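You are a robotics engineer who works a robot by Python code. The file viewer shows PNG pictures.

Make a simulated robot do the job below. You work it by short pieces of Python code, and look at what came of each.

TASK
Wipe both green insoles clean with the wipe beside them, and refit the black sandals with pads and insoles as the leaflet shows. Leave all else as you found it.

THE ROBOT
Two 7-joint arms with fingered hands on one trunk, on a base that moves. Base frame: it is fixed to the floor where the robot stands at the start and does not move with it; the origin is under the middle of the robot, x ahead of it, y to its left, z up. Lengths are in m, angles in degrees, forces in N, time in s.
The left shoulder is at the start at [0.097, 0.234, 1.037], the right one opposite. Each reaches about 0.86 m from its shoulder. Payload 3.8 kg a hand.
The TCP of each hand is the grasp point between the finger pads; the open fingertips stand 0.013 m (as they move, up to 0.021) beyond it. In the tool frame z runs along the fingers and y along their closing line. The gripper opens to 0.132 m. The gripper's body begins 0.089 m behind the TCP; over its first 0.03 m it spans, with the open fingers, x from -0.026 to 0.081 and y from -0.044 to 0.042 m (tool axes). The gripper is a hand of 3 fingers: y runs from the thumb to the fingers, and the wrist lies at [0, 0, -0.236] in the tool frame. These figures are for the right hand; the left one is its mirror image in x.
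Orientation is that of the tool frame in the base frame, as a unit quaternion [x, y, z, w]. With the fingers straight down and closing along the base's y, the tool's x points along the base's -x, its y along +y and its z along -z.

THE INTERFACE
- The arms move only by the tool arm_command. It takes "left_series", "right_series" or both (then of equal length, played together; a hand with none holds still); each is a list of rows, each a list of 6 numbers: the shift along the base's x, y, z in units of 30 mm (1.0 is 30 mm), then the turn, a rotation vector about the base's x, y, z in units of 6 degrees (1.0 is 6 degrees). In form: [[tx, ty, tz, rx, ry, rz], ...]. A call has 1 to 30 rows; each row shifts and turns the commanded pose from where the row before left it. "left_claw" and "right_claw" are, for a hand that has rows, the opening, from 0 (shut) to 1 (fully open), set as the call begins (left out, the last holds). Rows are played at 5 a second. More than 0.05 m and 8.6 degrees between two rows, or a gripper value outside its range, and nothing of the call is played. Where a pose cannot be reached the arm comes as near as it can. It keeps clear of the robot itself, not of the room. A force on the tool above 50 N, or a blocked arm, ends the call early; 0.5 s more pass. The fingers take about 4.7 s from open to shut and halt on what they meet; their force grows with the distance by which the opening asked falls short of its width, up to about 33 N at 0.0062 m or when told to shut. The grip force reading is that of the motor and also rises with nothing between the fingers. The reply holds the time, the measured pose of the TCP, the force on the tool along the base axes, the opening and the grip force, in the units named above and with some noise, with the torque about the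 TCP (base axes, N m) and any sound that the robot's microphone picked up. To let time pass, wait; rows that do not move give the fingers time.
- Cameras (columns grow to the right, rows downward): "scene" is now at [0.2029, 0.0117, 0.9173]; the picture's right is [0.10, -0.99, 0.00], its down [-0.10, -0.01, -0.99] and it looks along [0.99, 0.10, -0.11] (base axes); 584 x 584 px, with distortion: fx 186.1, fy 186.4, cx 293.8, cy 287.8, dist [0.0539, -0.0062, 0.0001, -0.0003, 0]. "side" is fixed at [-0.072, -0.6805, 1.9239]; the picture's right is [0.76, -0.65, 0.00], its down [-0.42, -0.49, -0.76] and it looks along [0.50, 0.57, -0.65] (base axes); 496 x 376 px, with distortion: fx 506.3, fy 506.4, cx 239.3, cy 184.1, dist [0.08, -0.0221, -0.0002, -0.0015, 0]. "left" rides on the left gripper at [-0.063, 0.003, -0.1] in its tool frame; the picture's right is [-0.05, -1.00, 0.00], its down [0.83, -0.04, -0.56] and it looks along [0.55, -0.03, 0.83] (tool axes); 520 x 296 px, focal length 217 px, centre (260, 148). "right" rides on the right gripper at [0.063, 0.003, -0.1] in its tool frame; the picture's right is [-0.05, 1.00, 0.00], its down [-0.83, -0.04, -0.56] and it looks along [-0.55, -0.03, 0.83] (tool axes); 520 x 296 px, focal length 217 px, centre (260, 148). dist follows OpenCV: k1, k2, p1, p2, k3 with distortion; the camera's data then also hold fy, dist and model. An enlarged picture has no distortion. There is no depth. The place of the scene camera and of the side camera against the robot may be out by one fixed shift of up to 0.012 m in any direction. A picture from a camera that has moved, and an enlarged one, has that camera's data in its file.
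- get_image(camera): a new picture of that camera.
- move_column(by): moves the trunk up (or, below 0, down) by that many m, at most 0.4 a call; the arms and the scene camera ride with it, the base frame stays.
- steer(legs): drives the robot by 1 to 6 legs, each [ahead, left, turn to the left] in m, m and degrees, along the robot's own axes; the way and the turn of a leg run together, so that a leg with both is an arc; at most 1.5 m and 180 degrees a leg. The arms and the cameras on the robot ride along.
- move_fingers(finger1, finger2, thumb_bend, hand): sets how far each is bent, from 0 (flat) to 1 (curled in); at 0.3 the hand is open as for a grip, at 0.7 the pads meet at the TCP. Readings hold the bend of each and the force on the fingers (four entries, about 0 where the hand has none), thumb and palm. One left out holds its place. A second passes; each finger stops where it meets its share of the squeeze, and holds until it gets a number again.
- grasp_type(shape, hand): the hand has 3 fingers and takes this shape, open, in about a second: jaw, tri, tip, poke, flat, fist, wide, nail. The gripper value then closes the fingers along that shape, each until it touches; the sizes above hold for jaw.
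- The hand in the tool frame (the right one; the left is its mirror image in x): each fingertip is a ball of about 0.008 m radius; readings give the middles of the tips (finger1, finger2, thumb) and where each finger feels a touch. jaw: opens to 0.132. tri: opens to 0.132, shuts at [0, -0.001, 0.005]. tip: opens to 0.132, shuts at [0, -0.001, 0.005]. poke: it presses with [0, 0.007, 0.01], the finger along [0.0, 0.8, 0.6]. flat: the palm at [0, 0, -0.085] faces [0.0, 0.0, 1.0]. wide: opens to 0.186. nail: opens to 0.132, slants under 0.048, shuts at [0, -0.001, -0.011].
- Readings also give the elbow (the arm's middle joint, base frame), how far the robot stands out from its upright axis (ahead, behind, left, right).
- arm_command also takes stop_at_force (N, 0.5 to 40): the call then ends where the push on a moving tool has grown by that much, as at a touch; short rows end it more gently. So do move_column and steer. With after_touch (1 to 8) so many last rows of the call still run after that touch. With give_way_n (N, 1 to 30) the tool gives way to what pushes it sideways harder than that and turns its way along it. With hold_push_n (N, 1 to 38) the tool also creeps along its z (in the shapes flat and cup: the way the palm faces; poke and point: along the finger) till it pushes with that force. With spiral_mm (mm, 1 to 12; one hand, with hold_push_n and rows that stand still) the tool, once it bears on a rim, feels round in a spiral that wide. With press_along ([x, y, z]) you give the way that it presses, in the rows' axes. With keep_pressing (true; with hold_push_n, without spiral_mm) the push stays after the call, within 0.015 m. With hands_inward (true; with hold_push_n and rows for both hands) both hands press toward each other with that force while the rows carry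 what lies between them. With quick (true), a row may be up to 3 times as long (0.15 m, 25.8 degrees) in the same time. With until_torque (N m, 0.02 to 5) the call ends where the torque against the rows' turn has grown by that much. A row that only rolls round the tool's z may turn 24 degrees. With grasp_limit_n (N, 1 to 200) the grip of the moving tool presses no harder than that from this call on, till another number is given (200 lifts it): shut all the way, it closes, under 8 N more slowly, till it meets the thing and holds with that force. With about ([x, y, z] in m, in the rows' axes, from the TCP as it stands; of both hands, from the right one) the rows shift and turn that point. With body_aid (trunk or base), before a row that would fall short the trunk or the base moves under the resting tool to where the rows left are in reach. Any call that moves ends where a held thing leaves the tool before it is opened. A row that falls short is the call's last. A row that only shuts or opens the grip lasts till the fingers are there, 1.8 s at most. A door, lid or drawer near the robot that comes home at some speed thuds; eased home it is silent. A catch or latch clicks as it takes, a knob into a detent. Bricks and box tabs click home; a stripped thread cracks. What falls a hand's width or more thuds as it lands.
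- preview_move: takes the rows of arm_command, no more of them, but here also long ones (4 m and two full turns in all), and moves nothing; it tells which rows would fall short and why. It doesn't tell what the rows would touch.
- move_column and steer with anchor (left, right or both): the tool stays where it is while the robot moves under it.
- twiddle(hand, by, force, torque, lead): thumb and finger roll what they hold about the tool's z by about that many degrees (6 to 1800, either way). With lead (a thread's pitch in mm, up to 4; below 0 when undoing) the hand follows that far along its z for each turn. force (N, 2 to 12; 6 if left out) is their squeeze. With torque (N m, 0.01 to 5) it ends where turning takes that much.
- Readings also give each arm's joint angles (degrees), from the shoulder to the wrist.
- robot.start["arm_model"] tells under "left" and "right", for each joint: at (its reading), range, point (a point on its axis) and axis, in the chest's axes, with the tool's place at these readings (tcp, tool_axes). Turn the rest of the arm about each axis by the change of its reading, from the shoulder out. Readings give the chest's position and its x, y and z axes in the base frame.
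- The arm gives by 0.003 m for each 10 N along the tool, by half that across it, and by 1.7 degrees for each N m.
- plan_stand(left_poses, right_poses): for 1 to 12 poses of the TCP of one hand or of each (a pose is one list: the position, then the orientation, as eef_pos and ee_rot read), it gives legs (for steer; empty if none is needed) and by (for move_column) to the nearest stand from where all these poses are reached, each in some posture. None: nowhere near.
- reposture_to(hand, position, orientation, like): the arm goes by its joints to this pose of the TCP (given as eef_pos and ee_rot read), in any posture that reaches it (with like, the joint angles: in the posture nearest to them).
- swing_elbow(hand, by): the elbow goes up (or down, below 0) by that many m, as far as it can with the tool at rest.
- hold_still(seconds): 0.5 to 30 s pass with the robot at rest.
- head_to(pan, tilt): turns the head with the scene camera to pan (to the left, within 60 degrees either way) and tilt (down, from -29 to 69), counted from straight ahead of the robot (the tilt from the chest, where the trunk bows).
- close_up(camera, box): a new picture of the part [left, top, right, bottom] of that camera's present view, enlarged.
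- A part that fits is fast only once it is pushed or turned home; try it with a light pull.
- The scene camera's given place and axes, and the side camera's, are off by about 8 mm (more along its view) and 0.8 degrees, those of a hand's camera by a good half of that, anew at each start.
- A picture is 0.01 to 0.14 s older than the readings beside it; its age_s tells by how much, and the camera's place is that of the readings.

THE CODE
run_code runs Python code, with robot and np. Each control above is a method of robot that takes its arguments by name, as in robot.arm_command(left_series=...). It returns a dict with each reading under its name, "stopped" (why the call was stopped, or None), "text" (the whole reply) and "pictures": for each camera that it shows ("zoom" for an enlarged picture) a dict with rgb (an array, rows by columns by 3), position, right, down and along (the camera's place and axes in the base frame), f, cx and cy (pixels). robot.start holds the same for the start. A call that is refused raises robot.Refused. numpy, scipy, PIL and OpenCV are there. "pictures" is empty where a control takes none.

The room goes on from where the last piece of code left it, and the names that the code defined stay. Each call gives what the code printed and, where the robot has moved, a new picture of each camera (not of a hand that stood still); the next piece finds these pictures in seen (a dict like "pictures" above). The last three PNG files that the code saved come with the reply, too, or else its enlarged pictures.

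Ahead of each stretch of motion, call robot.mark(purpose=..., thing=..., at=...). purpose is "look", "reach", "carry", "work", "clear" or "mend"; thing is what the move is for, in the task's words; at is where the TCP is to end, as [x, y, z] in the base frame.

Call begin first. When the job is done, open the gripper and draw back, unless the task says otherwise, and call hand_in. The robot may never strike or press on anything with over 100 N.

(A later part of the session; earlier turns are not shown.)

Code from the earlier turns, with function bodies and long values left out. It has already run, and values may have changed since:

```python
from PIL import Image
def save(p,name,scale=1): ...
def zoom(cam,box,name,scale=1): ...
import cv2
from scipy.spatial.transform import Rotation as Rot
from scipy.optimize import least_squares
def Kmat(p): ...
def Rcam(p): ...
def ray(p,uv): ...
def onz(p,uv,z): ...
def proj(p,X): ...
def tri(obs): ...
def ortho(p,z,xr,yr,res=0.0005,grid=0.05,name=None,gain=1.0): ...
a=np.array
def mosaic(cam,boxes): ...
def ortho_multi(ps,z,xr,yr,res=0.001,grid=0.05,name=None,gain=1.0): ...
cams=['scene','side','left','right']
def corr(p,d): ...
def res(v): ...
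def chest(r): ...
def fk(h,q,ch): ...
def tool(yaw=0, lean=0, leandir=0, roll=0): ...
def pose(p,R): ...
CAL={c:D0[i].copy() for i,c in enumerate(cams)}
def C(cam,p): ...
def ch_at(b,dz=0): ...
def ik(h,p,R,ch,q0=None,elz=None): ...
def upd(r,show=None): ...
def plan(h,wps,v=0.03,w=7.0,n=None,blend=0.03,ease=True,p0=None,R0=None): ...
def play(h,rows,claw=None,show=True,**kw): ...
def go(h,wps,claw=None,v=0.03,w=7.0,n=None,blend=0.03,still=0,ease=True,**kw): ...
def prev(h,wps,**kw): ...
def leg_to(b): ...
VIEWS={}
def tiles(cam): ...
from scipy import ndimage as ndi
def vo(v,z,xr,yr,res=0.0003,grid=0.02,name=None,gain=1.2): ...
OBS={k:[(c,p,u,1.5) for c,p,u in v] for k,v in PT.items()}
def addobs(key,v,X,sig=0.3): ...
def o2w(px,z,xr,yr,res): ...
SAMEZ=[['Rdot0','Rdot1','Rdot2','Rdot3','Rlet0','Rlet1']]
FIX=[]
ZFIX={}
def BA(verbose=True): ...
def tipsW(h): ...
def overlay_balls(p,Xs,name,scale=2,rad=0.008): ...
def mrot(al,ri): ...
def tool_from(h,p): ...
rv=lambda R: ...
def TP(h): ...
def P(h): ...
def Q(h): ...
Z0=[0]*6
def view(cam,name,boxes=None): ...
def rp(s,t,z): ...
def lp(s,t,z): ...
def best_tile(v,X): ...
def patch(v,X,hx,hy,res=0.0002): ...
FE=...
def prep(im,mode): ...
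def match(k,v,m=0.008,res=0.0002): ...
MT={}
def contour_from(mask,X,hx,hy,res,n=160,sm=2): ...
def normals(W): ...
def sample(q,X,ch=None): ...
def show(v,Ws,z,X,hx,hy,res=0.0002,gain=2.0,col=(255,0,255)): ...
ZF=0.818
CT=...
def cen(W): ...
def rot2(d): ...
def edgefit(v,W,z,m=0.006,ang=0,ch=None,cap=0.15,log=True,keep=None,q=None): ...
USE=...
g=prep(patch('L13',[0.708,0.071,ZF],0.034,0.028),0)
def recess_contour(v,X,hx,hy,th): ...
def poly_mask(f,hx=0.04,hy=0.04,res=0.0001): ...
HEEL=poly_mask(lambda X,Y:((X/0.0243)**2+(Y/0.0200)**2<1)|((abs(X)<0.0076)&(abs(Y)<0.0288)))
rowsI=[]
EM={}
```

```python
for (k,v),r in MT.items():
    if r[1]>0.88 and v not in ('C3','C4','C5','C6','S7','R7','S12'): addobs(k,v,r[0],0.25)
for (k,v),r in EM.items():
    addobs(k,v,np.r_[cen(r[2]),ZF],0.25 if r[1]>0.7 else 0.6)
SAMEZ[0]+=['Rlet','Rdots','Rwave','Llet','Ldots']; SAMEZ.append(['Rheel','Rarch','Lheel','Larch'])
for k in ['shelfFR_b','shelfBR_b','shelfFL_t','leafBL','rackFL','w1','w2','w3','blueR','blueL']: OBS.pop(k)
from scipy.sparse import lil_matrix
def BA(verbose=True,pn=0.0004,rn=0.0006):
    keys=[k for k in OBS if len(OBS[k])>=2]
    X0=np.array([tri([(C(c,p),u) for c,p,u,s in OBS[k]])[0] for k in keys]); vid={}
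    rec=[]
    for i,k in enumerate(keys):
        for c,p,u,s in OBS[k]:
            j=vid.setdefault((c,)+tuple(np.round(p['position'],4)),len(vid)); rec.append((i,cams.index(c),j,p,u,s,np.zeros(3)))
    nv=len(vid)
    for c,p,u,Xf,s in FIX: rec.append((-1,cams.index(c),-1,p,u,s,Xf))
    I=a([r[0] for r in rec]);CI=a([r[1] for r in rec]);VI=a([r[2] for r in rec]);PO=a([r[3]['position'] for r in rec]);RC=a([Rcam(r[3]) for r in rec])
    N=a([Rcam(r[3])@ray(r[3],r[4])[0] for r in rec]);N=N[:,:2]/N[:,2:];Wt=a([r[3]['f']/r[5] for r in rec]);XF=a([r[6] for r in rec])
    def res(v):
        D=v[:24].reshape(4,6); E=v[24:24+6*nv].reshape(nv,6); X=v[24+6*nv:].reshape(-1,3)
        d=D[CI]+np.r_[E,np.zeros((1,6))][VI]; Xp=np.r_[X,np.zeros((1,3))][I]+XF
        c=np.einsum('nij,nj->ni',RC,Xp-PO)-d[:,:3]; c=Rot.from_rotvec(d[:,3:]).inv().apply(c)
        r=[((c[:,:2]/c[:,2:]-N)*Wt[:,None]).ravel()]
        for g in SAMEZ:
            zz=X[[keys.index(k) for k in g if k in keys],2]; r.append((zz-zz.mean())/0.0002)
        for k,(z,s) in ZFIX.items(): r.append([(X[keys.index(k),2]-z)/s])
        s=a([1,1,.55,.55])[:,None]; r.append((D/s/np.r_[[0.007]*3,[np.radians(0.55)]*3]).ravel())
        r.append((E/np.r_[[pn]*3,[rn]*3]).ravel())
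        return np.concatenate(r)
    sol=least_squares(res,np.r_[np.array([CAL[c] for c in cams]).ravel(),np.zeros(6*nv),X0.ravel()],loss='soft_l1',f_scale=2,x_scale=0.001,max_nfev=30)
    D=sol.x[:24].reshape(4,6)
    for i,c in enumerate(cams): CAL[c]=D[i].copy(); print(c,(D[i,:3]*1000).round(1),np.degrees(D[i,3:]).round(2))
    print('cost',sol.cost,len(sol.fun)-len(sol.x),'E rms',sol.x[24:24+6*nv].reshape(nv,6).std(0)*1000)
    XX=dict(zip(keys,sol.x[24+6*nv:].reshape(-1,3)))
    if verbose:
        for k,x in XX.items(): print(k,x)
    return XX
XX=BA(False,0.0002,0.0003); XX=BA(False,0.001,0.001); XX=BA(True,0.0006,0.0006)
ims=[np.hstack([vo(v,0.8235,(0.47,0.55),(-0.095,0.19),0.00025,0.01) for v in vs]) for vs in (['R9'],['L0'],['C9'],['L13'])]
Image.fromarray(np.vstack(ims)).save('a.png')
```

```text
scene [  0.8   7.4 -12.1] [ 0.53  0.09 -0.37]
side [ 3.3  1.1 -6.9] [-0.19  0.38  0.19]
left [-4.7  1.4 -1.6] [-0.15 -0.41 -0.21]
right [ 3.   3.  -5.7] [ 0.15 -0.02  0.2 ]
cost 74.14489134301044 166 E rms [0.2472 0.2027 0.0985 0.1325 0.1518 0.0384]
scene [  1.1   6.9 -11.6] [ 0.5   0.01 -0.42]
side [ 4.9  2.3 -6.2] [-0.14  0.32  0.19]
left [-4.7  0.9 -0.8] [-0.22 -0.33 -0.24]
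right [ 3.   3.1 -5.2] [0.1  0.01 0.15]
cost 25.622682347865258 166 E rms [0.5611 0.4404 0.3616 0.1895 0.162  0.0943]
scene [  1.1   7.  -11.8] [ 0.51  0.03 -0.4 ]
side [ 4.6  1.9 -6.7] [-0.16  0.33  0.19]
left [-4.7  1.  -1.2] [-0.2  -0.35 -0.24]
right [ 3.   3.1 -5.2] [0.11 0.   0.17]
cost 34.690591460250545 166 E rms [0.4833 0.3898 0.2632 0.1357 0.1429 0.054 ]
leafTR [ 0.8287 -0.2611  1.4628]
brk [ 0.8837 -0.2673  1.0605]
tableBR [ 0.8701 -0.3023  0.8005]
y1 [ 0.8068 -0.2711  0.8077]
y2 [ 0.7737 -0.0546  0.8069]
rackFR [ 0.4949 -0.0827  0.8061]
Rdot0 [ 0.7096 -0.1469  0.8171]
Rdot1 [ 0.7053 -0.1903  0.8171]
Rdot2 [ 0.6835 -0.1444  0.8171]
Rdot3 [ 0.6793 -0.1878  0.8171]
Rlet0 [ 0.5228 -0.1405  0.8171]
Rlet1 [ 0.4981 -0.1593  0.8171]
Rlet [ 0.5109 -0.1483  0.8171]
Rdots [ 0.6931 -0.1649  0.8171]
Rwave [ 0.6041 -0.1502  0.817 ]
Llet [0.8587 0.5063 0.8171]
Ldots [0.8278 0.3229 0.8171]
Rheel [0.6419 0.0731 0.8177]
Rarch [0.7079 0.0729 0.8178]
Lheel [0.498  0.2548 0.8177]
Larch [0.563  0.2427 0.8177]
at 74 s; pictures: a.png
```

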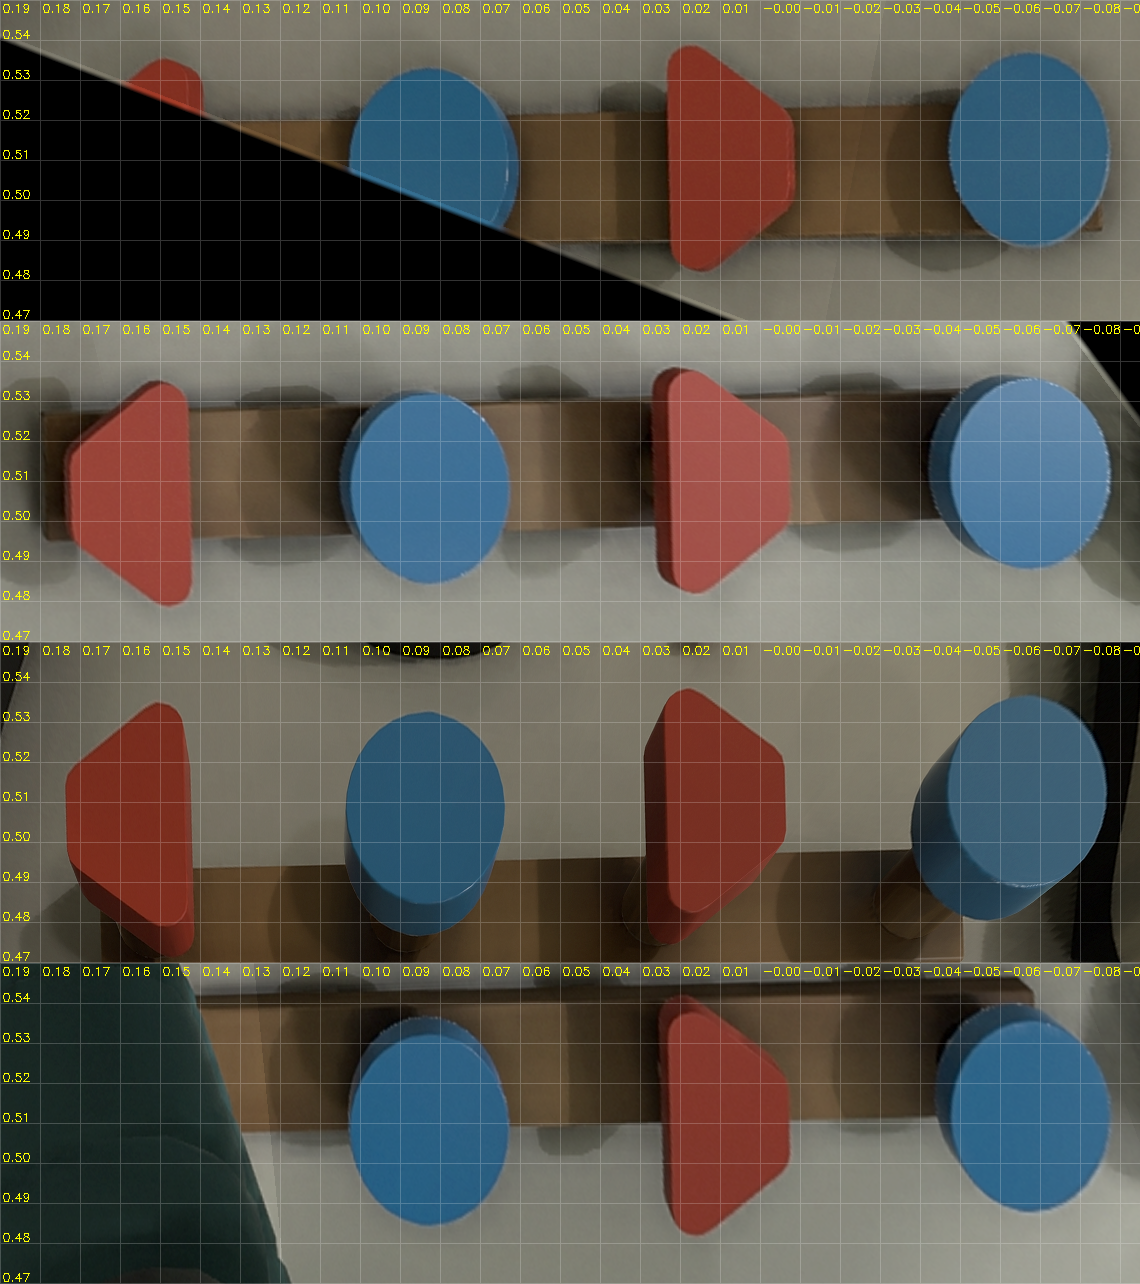

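```python
wp=[([0.5125,-0.067,0.86],tool(1.5)),([0.5125,-0.067,0.842],tool(1.5))]
prev('right',wp)
robot.mark(purpose='reach',thing='blue pad for the right sandal',at=[0.5125,-0.067,0.829])
r=go('right',wp,claw=0.39,v=0.02); print(r['right_elbow'],r['right_joint angles'],P('right'),rv(Q('right')),r['right_fingertips'])
view('right','R15'); view('scene','C15',[[380,300,470,390],[240,280,320,360]])
save(VIEWS['C15'][1],'a.png',1.5)
vo('R15',0.8235,(0.47,0.57),(-0.13,0.0),0.00015,0.01,'b.png')
```

```text
every row is in reach
right fingertips at the last pose, as now bent (base frame): [[0.498, 0.007, 0.836], [0.522, 0.008, 0.836], [0.514, -0.142, 0.837]]
right t 76.9 pos [0.5109, -0.0671, 0.8408] rv [-0.1  0.   1.4] F [0.1, 0.1, -0.1] w 0.0507 ff [0.0, 0.0, 0.0, 0.0, 0.0, 0.1] stop None
   > right joints allow a turn about the tool's z of: [190.0, -150.0]
[0.3872, -0.3373, 1.0712] [114.7, 63.7, -70.2, 125.9, 97.6, -90.3, -20.9] [ 0.5094 -0.0658  0.8417] [-0.04  0.02  1.53] [[0.012, 0.0336, 0.0048], [-0.0122, 0.0335, 0.0052], [0.0001, -0.0348, 0.0042]]
at 77 s; pictures: scene, right, side, a.png, b.png
```

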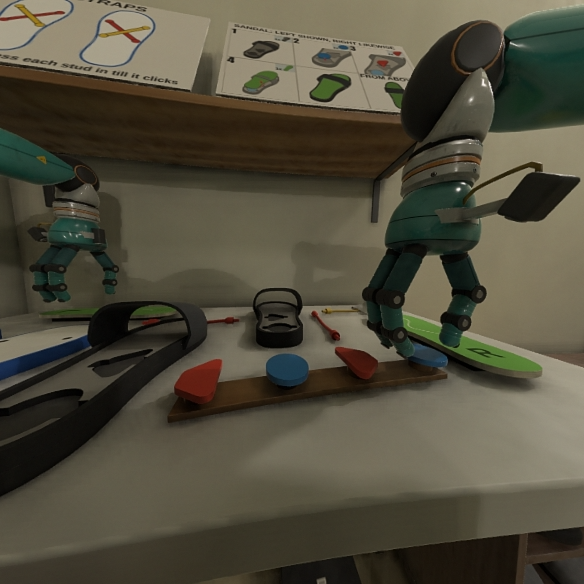

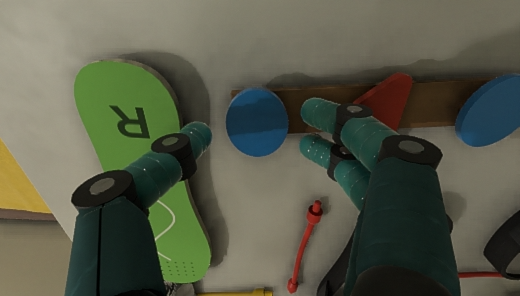

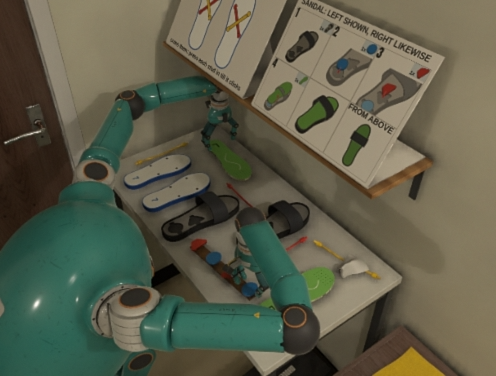

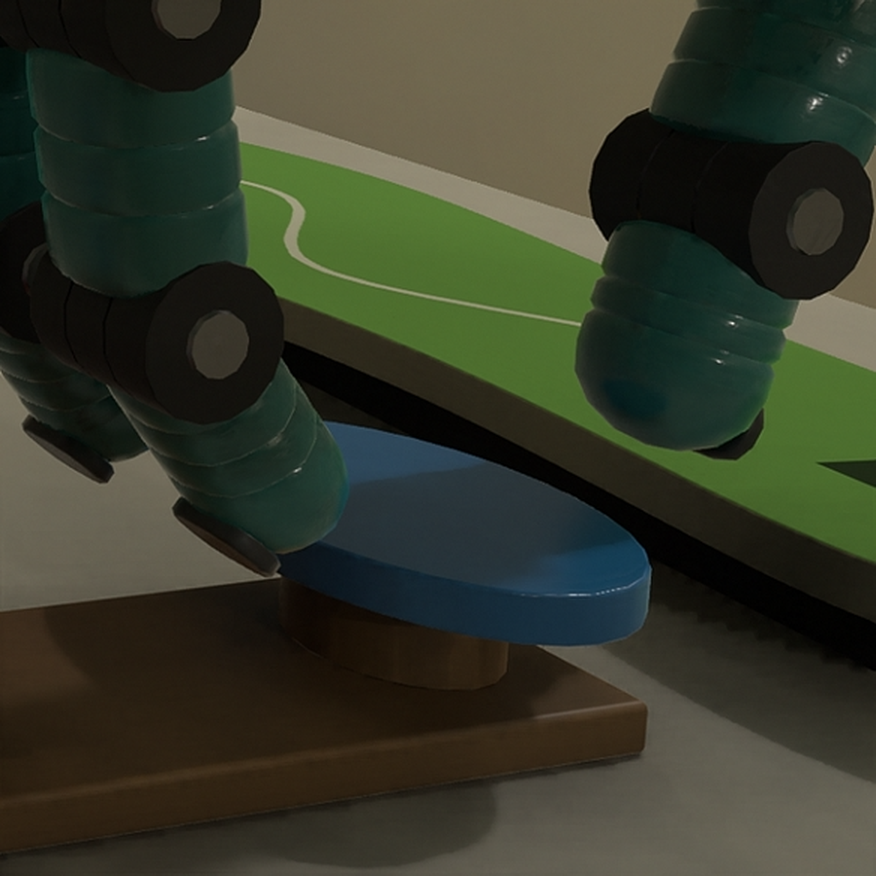

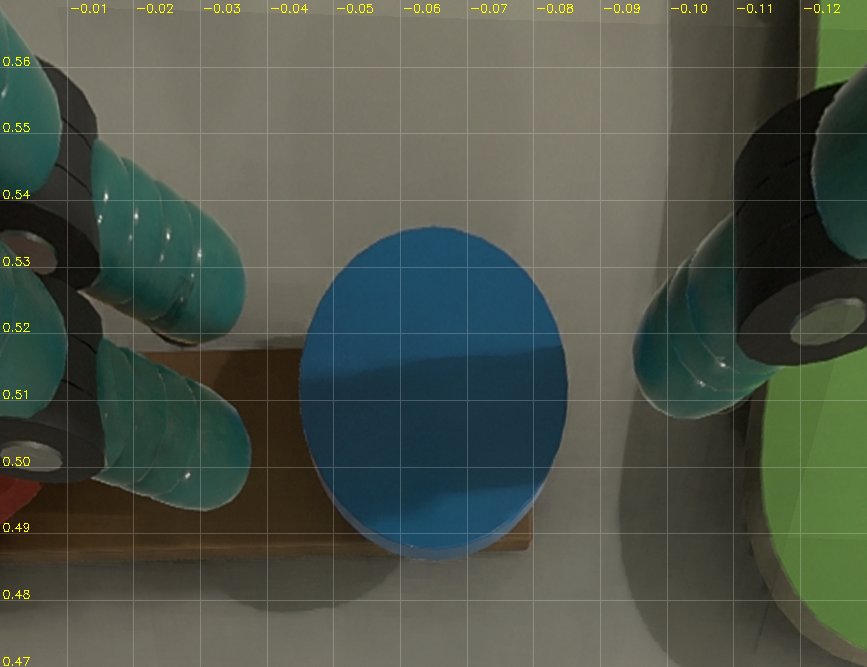

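```python
def ell(A,B,n=120): t=np.linspace(0,2*np.pi,n,endpoint=False); return np.c_[A*np.cos(t),B*np.sin(t)]
BLUE=ell(0.024,0.020)
chB=lambda im:(im[...,2]-im[...,1])/(im.sum(-1)+15)
chR=lambda im:(im[...,0]-2*im[...,1]+im[...,2])/(im.sum(-1)+15)
chG=lambda im:(im[...,1]-im[...,2])/(im.sum(-1)+15)
im=patch('R9',[0.5105,0.008,0.8235],0.033,0.022,0.0001).astype('float32')
g=cv2.GaussianBlur(chR(im),(0,0),2); print(g[330,::20].round(2))
# red pad: rounded trapezoid, long side toward +y
def rtrap(L=0.028,W=0.015,S=0.0095,r=0.005,n=140):
    pts=a([[L-r,W-r],[-(L-r),W-r],[-S,-(W-r)],[S,-(W-r)]]); an=np.linspace(0,2*np.pi,720,endpoint=False); d=np.c_[np.cos(an),np.sin(an)]
    Wp=pts[(d@pts.T).argmax(1)]+r*d
    s=np.r_[0,np.cumsum(np.linalg.norm(np.diff(np.r_[Wp,Wp[:1]],axis=0),axis=1))]; u=np.linspace(0,s[-1],n,endpoint=False)
    return np.c_[np.interp(u,s,np.r_[Wp[:,0],Wp[0,0]]),np.interp(u,s,np.r_[Wp[:,1],Wp[0,1]])]
RED=rtrap(0.028,0.015,0.0075,0.0052)
ims=[show(v,[RED@rot2(1.3).T+c],0.8235,[0.5105,0.008],0.033,0.025,0.0001,1.3,(0,255,255))[:660,:500] for v,c in [('R9',[0.5107,0.0079]),('L0',[0.510,0.0078]),('C9',[0.5105,0.0088])]]
Image.fromarray(np.hstack(ims)).save('a.png')
pz=robot.close_up(camera='right',box=[170,75,360,183])['pictures']['zoom']
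overlay_balls(C('right',pz),tipsW('right'),'b.png')
overlay_balls(C('scene',VIEWS['C15'][1]),tipsW('right'),'c.png')
```

```text
[-0.04 -0.03 -0.03  0.02  0.31  0.33  0.34  0.33  0.33  0.33  0.33  0.33  0.34  0.33  0.34  0.34  0.32  0.33  0.33  0.26 -0.   -0.01]
at 77 s; pictures: a.png, b.png, c.png
```

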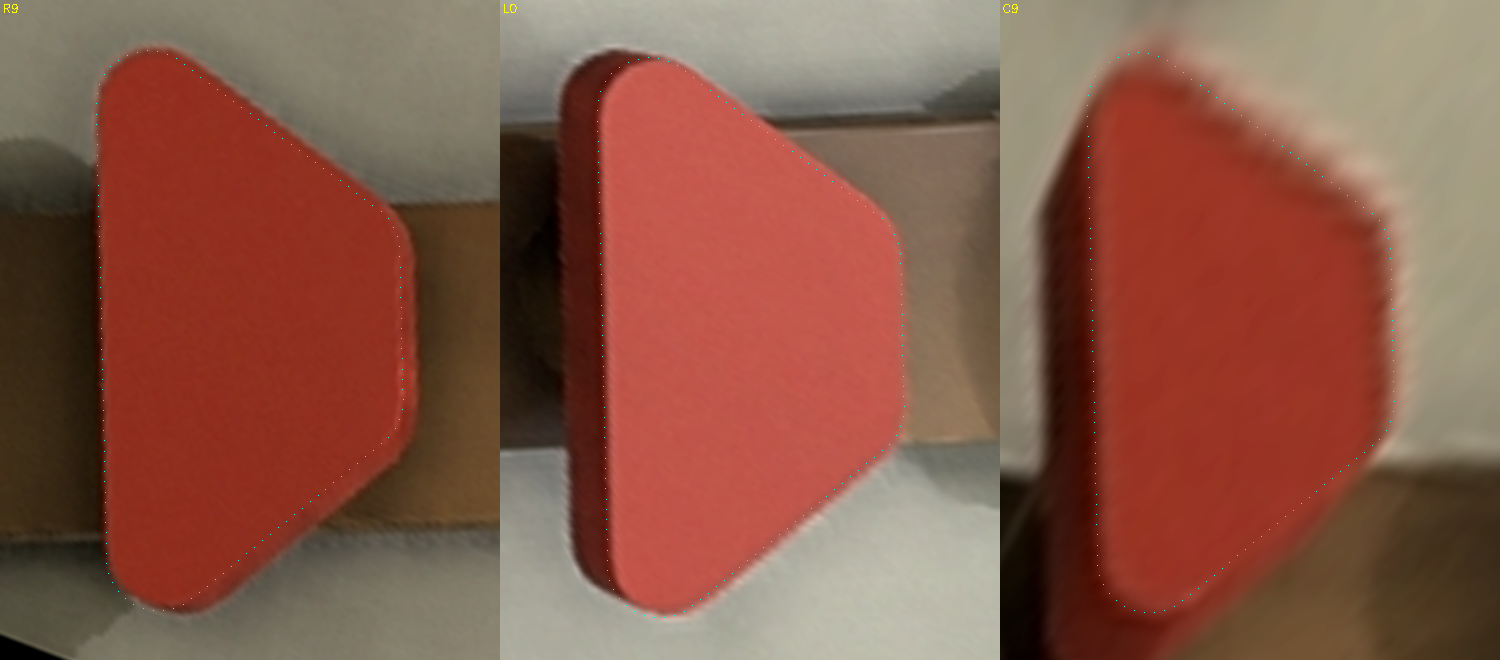

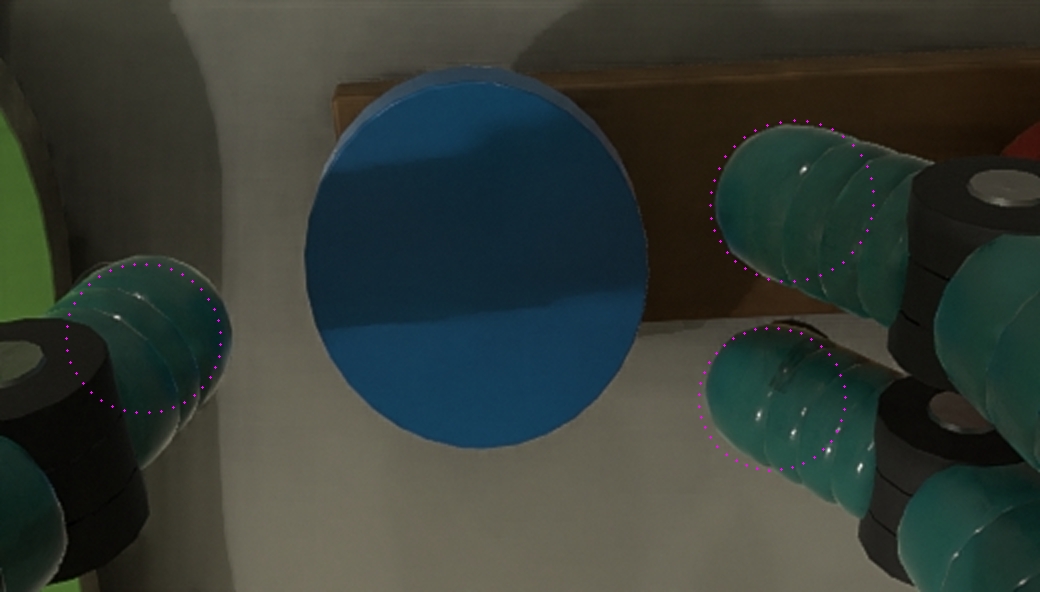

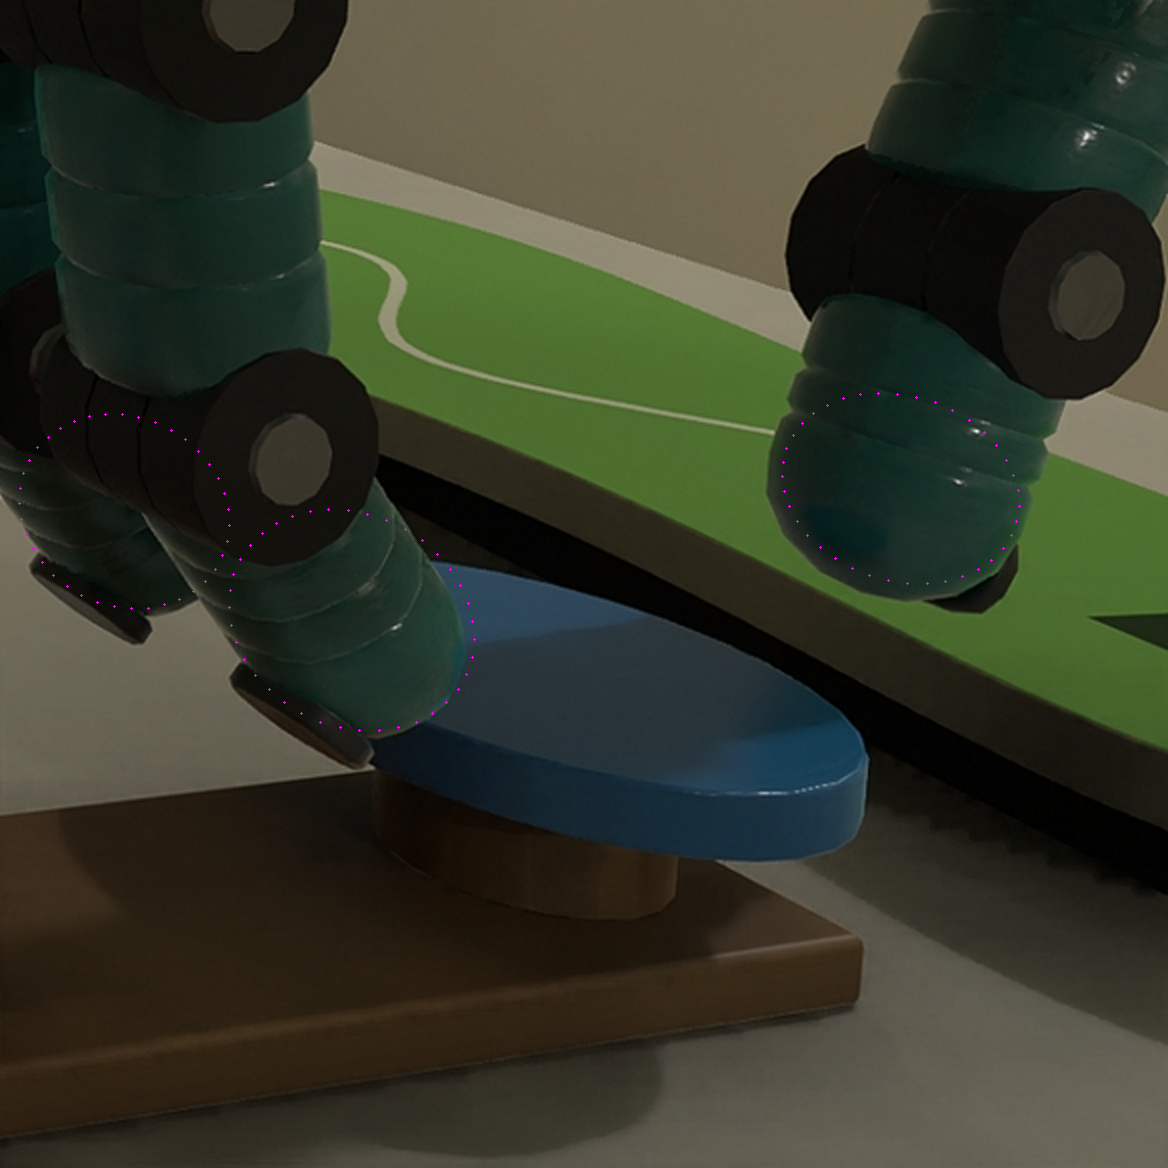

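```python
r=go('right',[([0.5119,-0.0658,0.829],tool(1.3))],v=0.005,ease=False)
print(P('right'))
r=play('right',[Z0]*2,claw=0.2,grasp_limit_n=5)
print(P('right'),r['right_fingertips'],r['right_finger_force'])
print(r['text'])
zoom('right',[170,75,360,183],'b.png',2)
zoom('scene',[380,305,470,395],'a.png',1.5)
```

```text
right t 77.8 pos [0.5133, -0.066, 0.8288] rv [0.  0.  1.4] F [-0.8, -0.4, 0.2] w 0.0507 ff [0.1, 0.0, 0.1, 0.0, 0.1, 0.1] stop None
   > right joints allow a turn about the tool's z of: [190.0, -150.0]
[ 0.5144 -0.066   0.8301]
right t 78.8 pos [0.5132, -0.0659, 0.829] rv [0.  0.  1.4] F [0.0, 0.6, 0.1] w 0.0354 ff [2.3, 1.7, 0.0, 0.0, 3.9, 0.0] stop None
   > right joints allow a turn about the tool's z of: [190.0, -150.0]
[ 0.5143 -0.0659  0.8303] [[0.011, 0.0258, 0.0042], [-0.0122, 0.026, 0.0054], [-0.0001, -0.0256, 0.0039]] 5.3
time: 78.8
left_eef_pos: [0.8527, 0.4675, 0.8605]
left_ee_rot: [-0.646, 0.764, 0.002, -0.001]
left_force: [-0.6, -0.8, 1.3]
left_mean force: [0.14, 0.09, -0.34]
left_moment: [0.0, -0.02, 0.01]
left_gripper_width: 0.0863
left_finger_force: 0.1
left_shape: jaw
left_bend: [0.44, 0.44, 0.45]
left_finger forces: [0.1, 0.1, 0.0, 0.1, 0.0, 0.1]
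left_fingertips: [[-0.0123, 0.0516, 0.0059], [0.0124, 0.0508, 0.0047], [-0.0004, -0.0525, 0.0051]]
left_joint angles: [104.7, 88.0, -70.1, 68.4, -81.8, 92.7, 14.3]
left_elbow: [0.5679, 0.5601, 1.0811]
right_eef_pos: [0.5132, -0.0659, 0.829]
right_ee_rot: [-0.012, 1.0, 0.0, 0.0]
right_force: [0.0, 0.6, 0.1]
right_mean force: [-0.47, -0.13, 0.11]
right_moment: [-0.02, 0.01, 0.03]
right_gripper_width: 0.0354
right_finger_force: 5.3
right_shape: jaw
right_bend: [0.59, 0.59, 0.59]
right_finger forces: [2.3, 1.7, 0.0, 0.0, 3.9, 0.0]
right_fingertips: [[0.011, 0.0258, 0.0042], [-0.0122, 0.026, 0.0054], [-0.0001, -0.0256, 0.0039]]
right_touch: [[0.0095, 0.0199, 0.0046], [-0.0091, 0.0204, 0.0053], [0.0013, -0.0194, 0.0042]]
right_joint angles: [113.5, 63.1, -71.0, 125.5, 95.7, -89.5, -21.0]
right_elbow: [0.3835, -0.3373, 1.0629]
right joints allow a turn about the tool's z of: [190.0, -150.0]
trunk travel left (down, up): [-0.331, 0.15]
robot x, y, heading: [0.1611, 0.1622, -18.1]
stands out: [0.645, 0.282, 0.59, 0.467]
chest position: [0.2054, 0.1481, 1.0313]
chest axes: [[0.8204, -0.2644, -0.5069], [0.3068, 0.9518, 0.0], [0.4825, -0.1555, 0.862]]
head pan, tilt: [5.9, 6.1]
at 79 s; pictures: scene, right, side, b.png, a.png
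```

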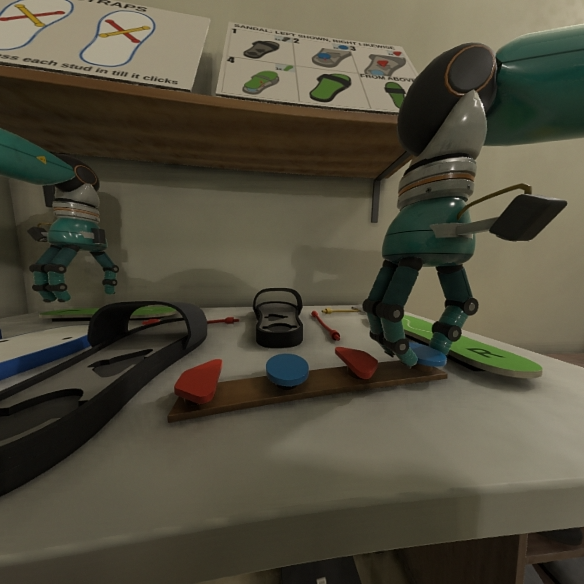

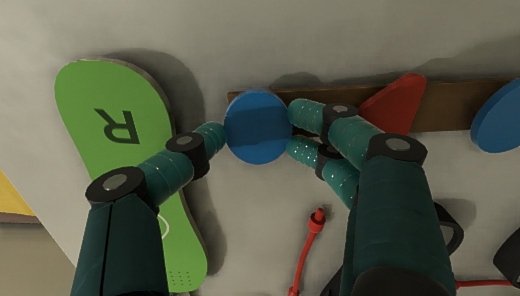

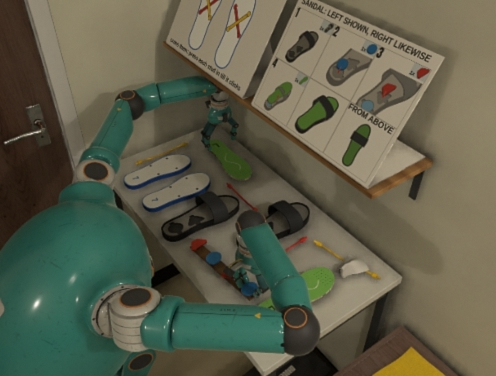

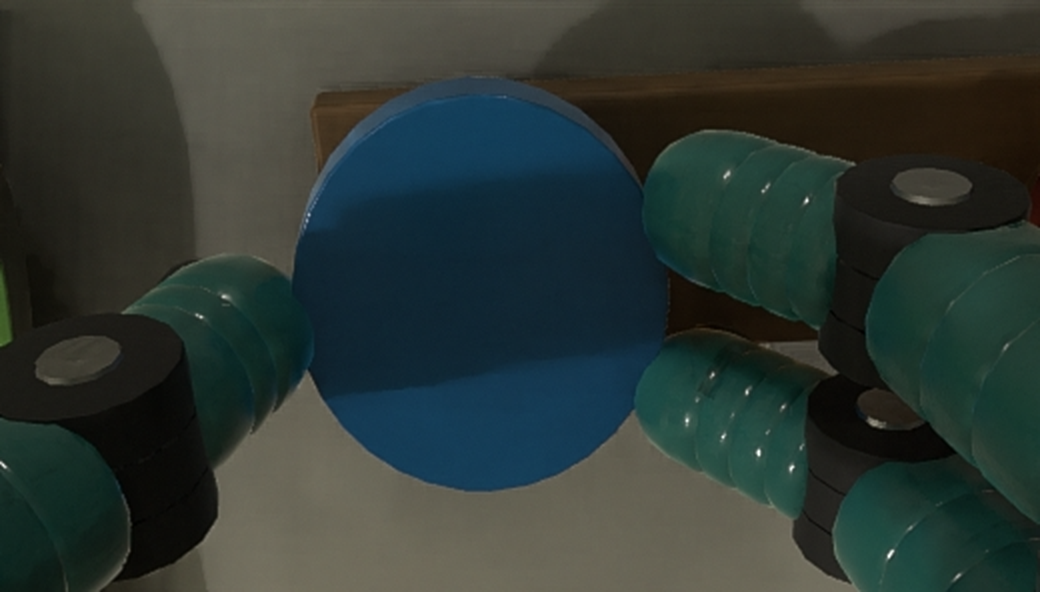

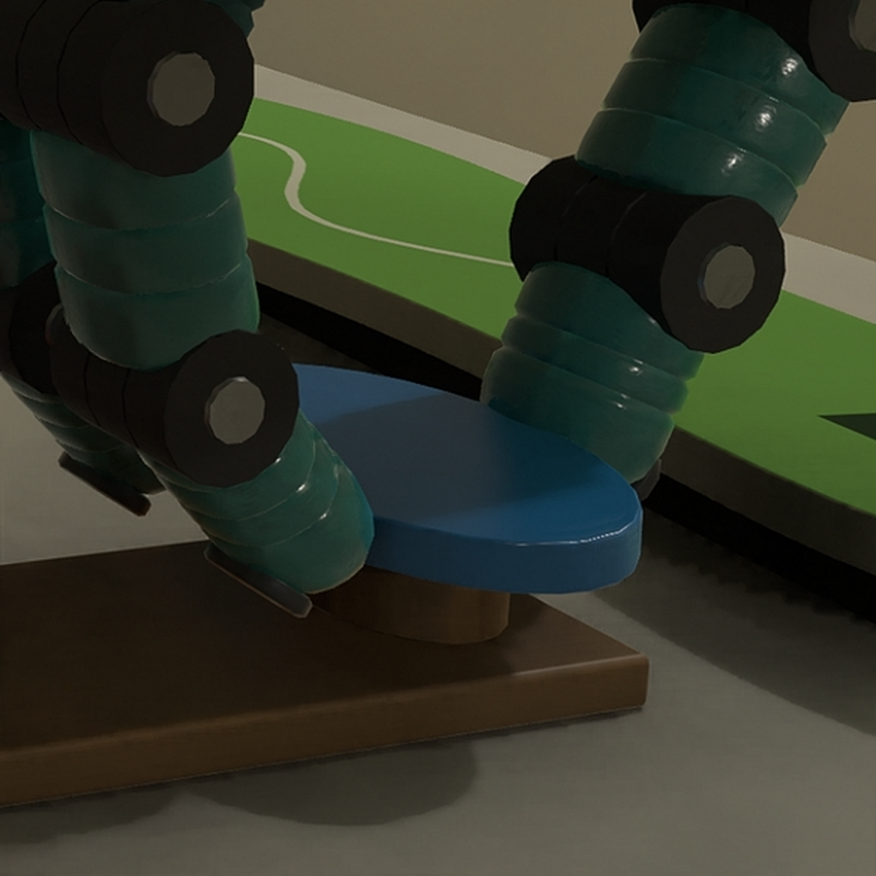

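```python
robot.mark(purpose='carry',thing='blue pad into the right sandal heel',at=[0.642,0.0725,0.836])
p=P('right')
wp=[(p+[0,0,0.03],None),([0.6419,0.0722,0.865],tool(-5.5)),([0.6419,0.0722,0.846],tool(-5.5))]
r=go('right',wp,v=0.02,blend=0.02)
print(P('right'),rv(Q('right')))
view('right','R16',[[165,70,355,178],[130,60,400,214]]); view('scene','C16',[[240,280,320,360]]); view('side','S16',[[225,205,305,265]])
save(VIEWS['C16'][1],'a.png',1.7); save(VIEWS['R16'][2],'b.png',2)
```

```text
right t 81.9 pos [0.6425, 0.0735, 0.8436] rv [ 0.1 -0.1 -5.5] F [0.1, -0.4, -0.3] w 0.0356 ff [2.2, 2.1, 0.0, 0.1, 4.3, 0.0] stop None
   > right joints allow a turn about the tool's z of: [190.0, -150.0]
[0.641  0.0732 0.8456] [ 0.18 -0.13 -5.46]
at 82 s; pictures: scene, right, side, a.png, b.png
```

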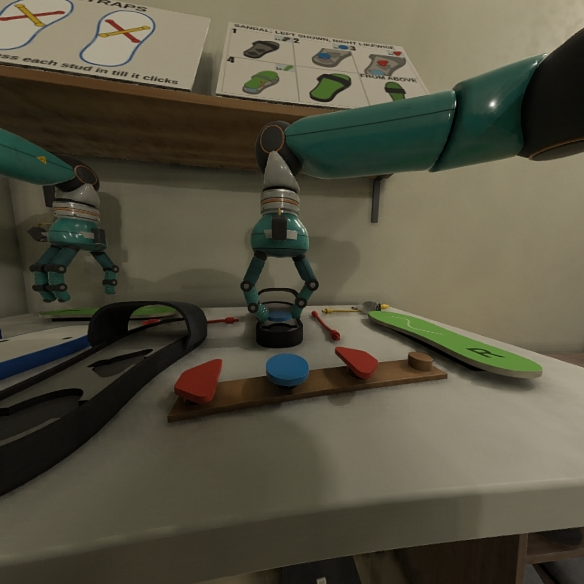

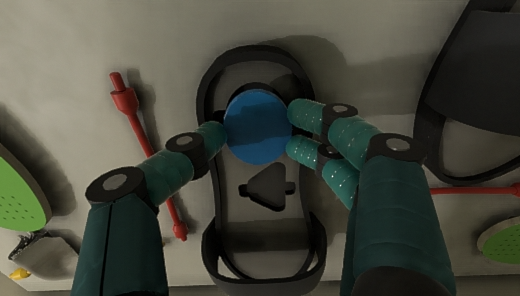

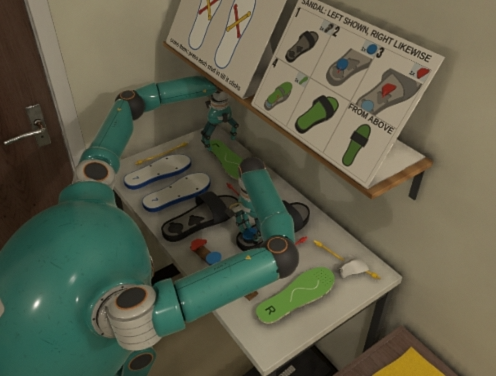

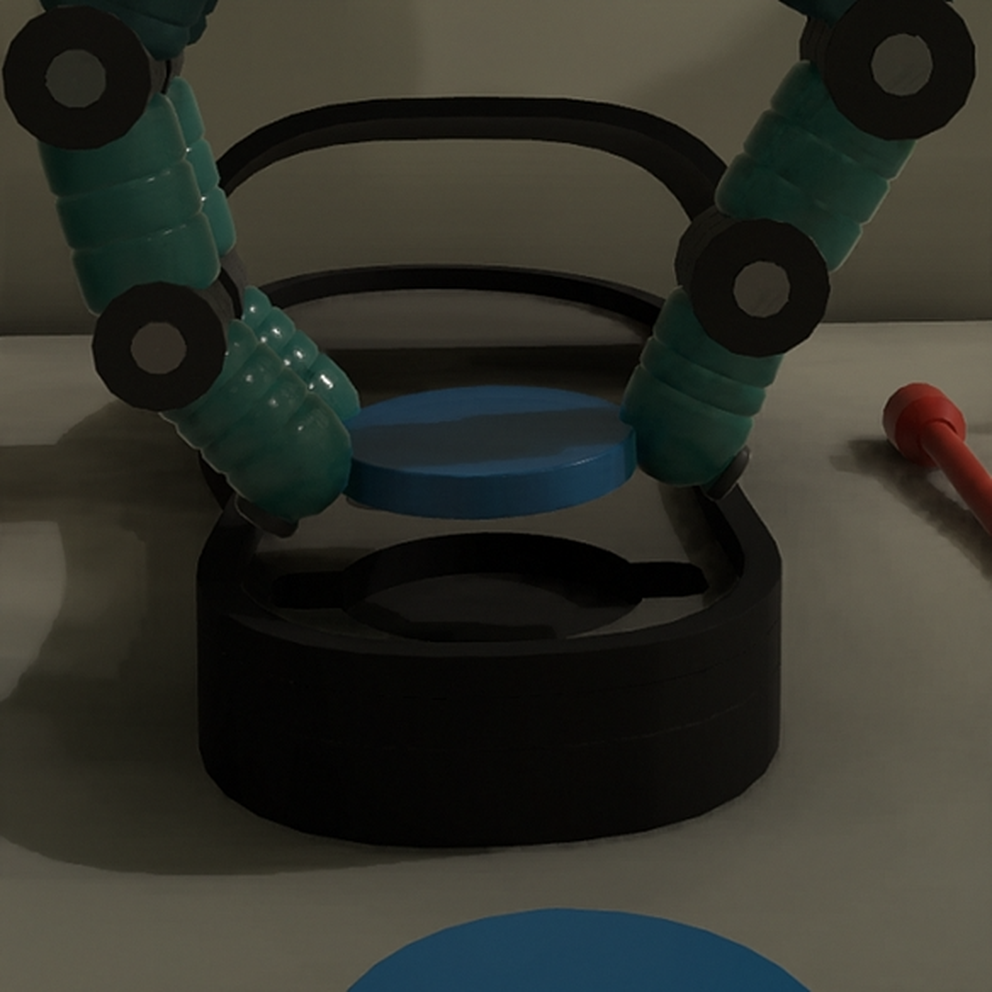

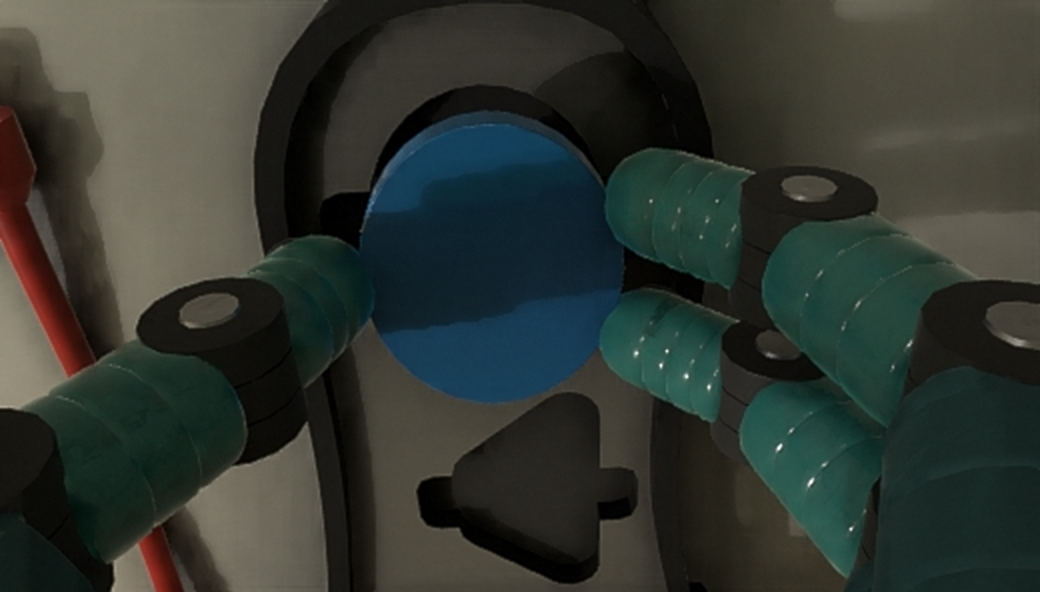

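```python
hc=cen(edgefit('L13',CT['Rheel'],ZF,ang=1)[2]); Wa=edgefit('L13',CT['Rarch'],ZF,ang=1)[2]
ARCH=(Wa-hc)@rot2(5.5).T
print('arch centroid in sandal frame',cen(ARCH),ARCH.min(0),ARCH.max(0))
sel=(ARCH[:,1]>cen(ARCH)[1]+0.008)&(abs(ARCH[:,0]-cen(ARCH)[0])>0.011)&(abs(ARCH[:,0]-cen(ARCH)[0])<0.022); pf=np.polyfit(ARCH[sel,0]-cen(ARCH)[0],ARCH[sel,1],1); print('long side',np.degrees(pf[0]),pf[1])
ZF=0.8177
SAND={'R':dict(o=a([0.6419,0.0731]),yaw=-5.5,m=1),'L':dict(o=a([0.498,0.2548]),yaw=-5.5,m=-1)}
def s2w(s,W):
    S=SAND[s]; W=a(W)*[1,S['m']]
    if S['m']<0 and W.ndim>1: W=W[::-1]
    return W@rot2(S['yaw']).T+S['o']
def rgbs(q,u):
    im=np.asarray(q['rgb']).astype('float32')
    return np.stack([ndi.map_coordinates(im[...,k],[u[...,1]-0.5,u[...,0]-0.5],order=1,mode='nearest') for k in range(3)],-1)
def isteal(c): return (c[...,1]>1.35*c[...,0]+2)&(c[...,2]>1.15*c[...,0]+1)&(c[...,2]<1.12*c[...,1])
def iscol(c): return (c.max(-1)>1.55*c.min(-1)+4)
def find_edges(q,X,Xn,fn,rng_mm,bad,minc):
    u=proj(q,X); t=np.roll(u,-1,0)-np.roll(u,1,0); n=np.c_[t[:,1],-t[:,0]]; n/=np.linalg.norm(n,axis=1,keepdims=True)+1e-9
    n*=np.sign(((proj(q,X+Xn*0.001)-u)*n).sum(1))[:,None]
    ppm=q['f']/np.mean((X-q['position'])@q['along'])/1000; R=max(2.5,rng_mm*ppm); s=np.arange(-R-1.5,R+1.5,0.25)
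    c=rgbs(q,u[:,None]+n[:,None]*s[None,:,None]); f=fn(c); d=ndi.gaussian_filter1d(f,3,axis=1,order=1)*10
    d[:,:6]=0;d[:,-6:]=0; k=d.argmax(1); ii=np.arange(len(u))
    H,W=q['rgb'].shape[:2]; ok=(u[:,0]>R+3)&(u[:,0]<W-R-3)&(u[:,1]>R+3)&(u[:,1]<H-R-3)&(d[ii,k]>minc)&(k>6)&(k<len(s)-7)
    e=u+n*s[k][:,None]
    cc=rgbs(q,e[:,None]+n[:,None]*a([-4,-2.5,2.5,4])[None,:,None]); ok&=~bad(cc)
    return e,n,ok
def shiftcam(q,d,yaw=0,c=None):
    q=dict(q); q['position']=q['position']+d
    if yaw:
        R=Rot.from_euler('z',yaw,degrees=True); q['position']=R.apply(q['position']-c)+c
        for k in ('right','down','along'): q[k]=R.apply(q[k])
    return q
def to3(W,z): return np.c_[W,np.full(len(W),z)]
def reg_cam(q,s,parts=('heel','arch'),extra=None):
    cur=[(to3(s2w(s,{'heel':HEEL,'arch':ARCH}[k]),ZF),to3(normals(s2w(s,{'heel':HEEL,'arch':ARCH}[k])),0)) for k in parts]+(extra or [])
    c=np.r_[SAND[s]['o'],ZF]; v=np.zeros(4)
    for rng in (3,1.5,0.8):
        qq=shiftcam(q,v[:3],v[3],c); E=[find_edges(qq,X,N,lambda c:np.sqrt(c.mean(-1)+2),rng,lambda c:iscol(c).any(1),0.35) for X,N in cur]
        def res(v):
            qq=shiftcam(q,v[:3],v[3],c)
            return np.concatenate([(((proj(qq,X)-e)*n).sum(1))[ok]/0.7 for (X,N),(e,n,ok) in zip(cur,E)]+[v[:3]/0.0005,[v[3]/0.2]])
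        sol=least_squares(res,v,loss='cauchy',x_scale=[.001,.001,.001,1],diff_step=None); v=sol.x
    print('  cam shift',(v[:3]*1000).round(2),'yaw',round(v[3],2),'n',[int(e[2].sum()) for e in E],'med res',np.median(abs(sol.fun)).round(2))
    return shiftcam(q,v[:3],v[3],c),[X for X,N in cur]
def body(W,th,v):
    R=Rot.from_euler('xyz',v[3:6],degrees=True)
    return R.apply(to3(W,0))+v[:3],R.apply(to3(W,-th))+v[:3],R.apply(to3(normals(W),0))
def fit_prism(qs,W,th,v0,ch,rngs=(3,1.5,0.7),pri=(0.003,0.003,0.003,3,3,5),minc=0.04,fitth=False):
    v=np.r_[v0,th].astype(float); v0=v.copy(); pri=np.r_[pri,0.002 if fitth else 1e-5]
    for rng in rngs:
        E=[]
        for q in qs:
            T,B,N=body(W,v[6],v); f=((q['position']-T)*N).sum(1)/np.linalg.norm(q['position']-T,axis=1)
            for j,X in enumerate((T,B)):
                e,n,ok=find_edges(q,X,N,lambda c:-ch(c),rng,lambda c:isteal(c).any(1),minc); ok&=(f<-0.02) if j==0 else (f>0.02); E.append((q,j,e,n,ok))
        def res(v):
            TB=body(W,v[6],v)
            return np.concatenate([((proj(q,TB[j])-e)*n).sum(1)[ok]/0.7 for q,j,e,n,ok in E]+[(v-v0)/pri])
        sol=least_squares(res,v,loss='soft_l1',x_scale=[.001,.001,.001,1,1,1,.001]); v=sol.x
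    print('  part',v[:3],v[3:6].round(2),'th',v[6].round(4),'n',[int(e[4].sum()) for e in E],'med res',np.median(abs(sol.fun)).round(2))
    return v
def draw(q,Xs,name=None,scale=2,gain=1.8):
    im=cv2.resize(np.clip(np.asarray(q['rgb'])*gain,0,255).astype('uint8'),None,fx=scale,fy=scale,interpolation=cv2.INTER_CUBIC)
    for i,X in enumerate(Xs):
        for u in proj(q,X)*scale: cv2.circle(im,(int(u[0]),int(u[1])),1,[(255,0,255),(255,255,0),(0,255,255),(255,128,0)][i%4],-1)
    if name: Image.fromarray(im).save(name)
    return im
qr,Xs=reg_cam(C('right',VIEWS['R16'][2]),'R'); qc,_=reg_cam(C('scene',VIEWS['C16'][1]),'R',('heel',))
v0=np.r_[P('right')+[-0.001,0.001,-0.006],0,0,-5.5]
v=fit_prism([qr],BLUE,0.006,v0,chB,fitth=True)
v=fit_prism([qr,qc],BLUE,0.006,v0,chB,fitth=True)
T,B,_=body(BLUE,v[6],v)
draw(qr,Xs+[T,B],'a.png'); draw(qc,Xs[:1]+[T,B],'b.png')
```

```text
arch centroid in sandal frame [0.0659 0.0063] [ 0.0373 -0.0195] [0.0945 0.0285]
long side 0.5323891208154397 0.020063711715163437
  cam shift [ 0.58 -0.75 -2.5 ] yaw -0.09 n [57, 149] med res 0.46
  cam shift [ 3.68 -0.59 -1.58] yaw -0.43 n [151] med res 0.59
  part [0.6377 0.0745 0.8418] [-1.99 -3.82 -5.41] th 0.0001 n [48, 36] med res 0.29
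  part [0.64   0.0741 0.8389] [-2.27 -1.71 -2.8 ] th 0.0041 n [50, 34, 41, 43] med res 0.29
at 82 s; pictures: a.png, b.png
```

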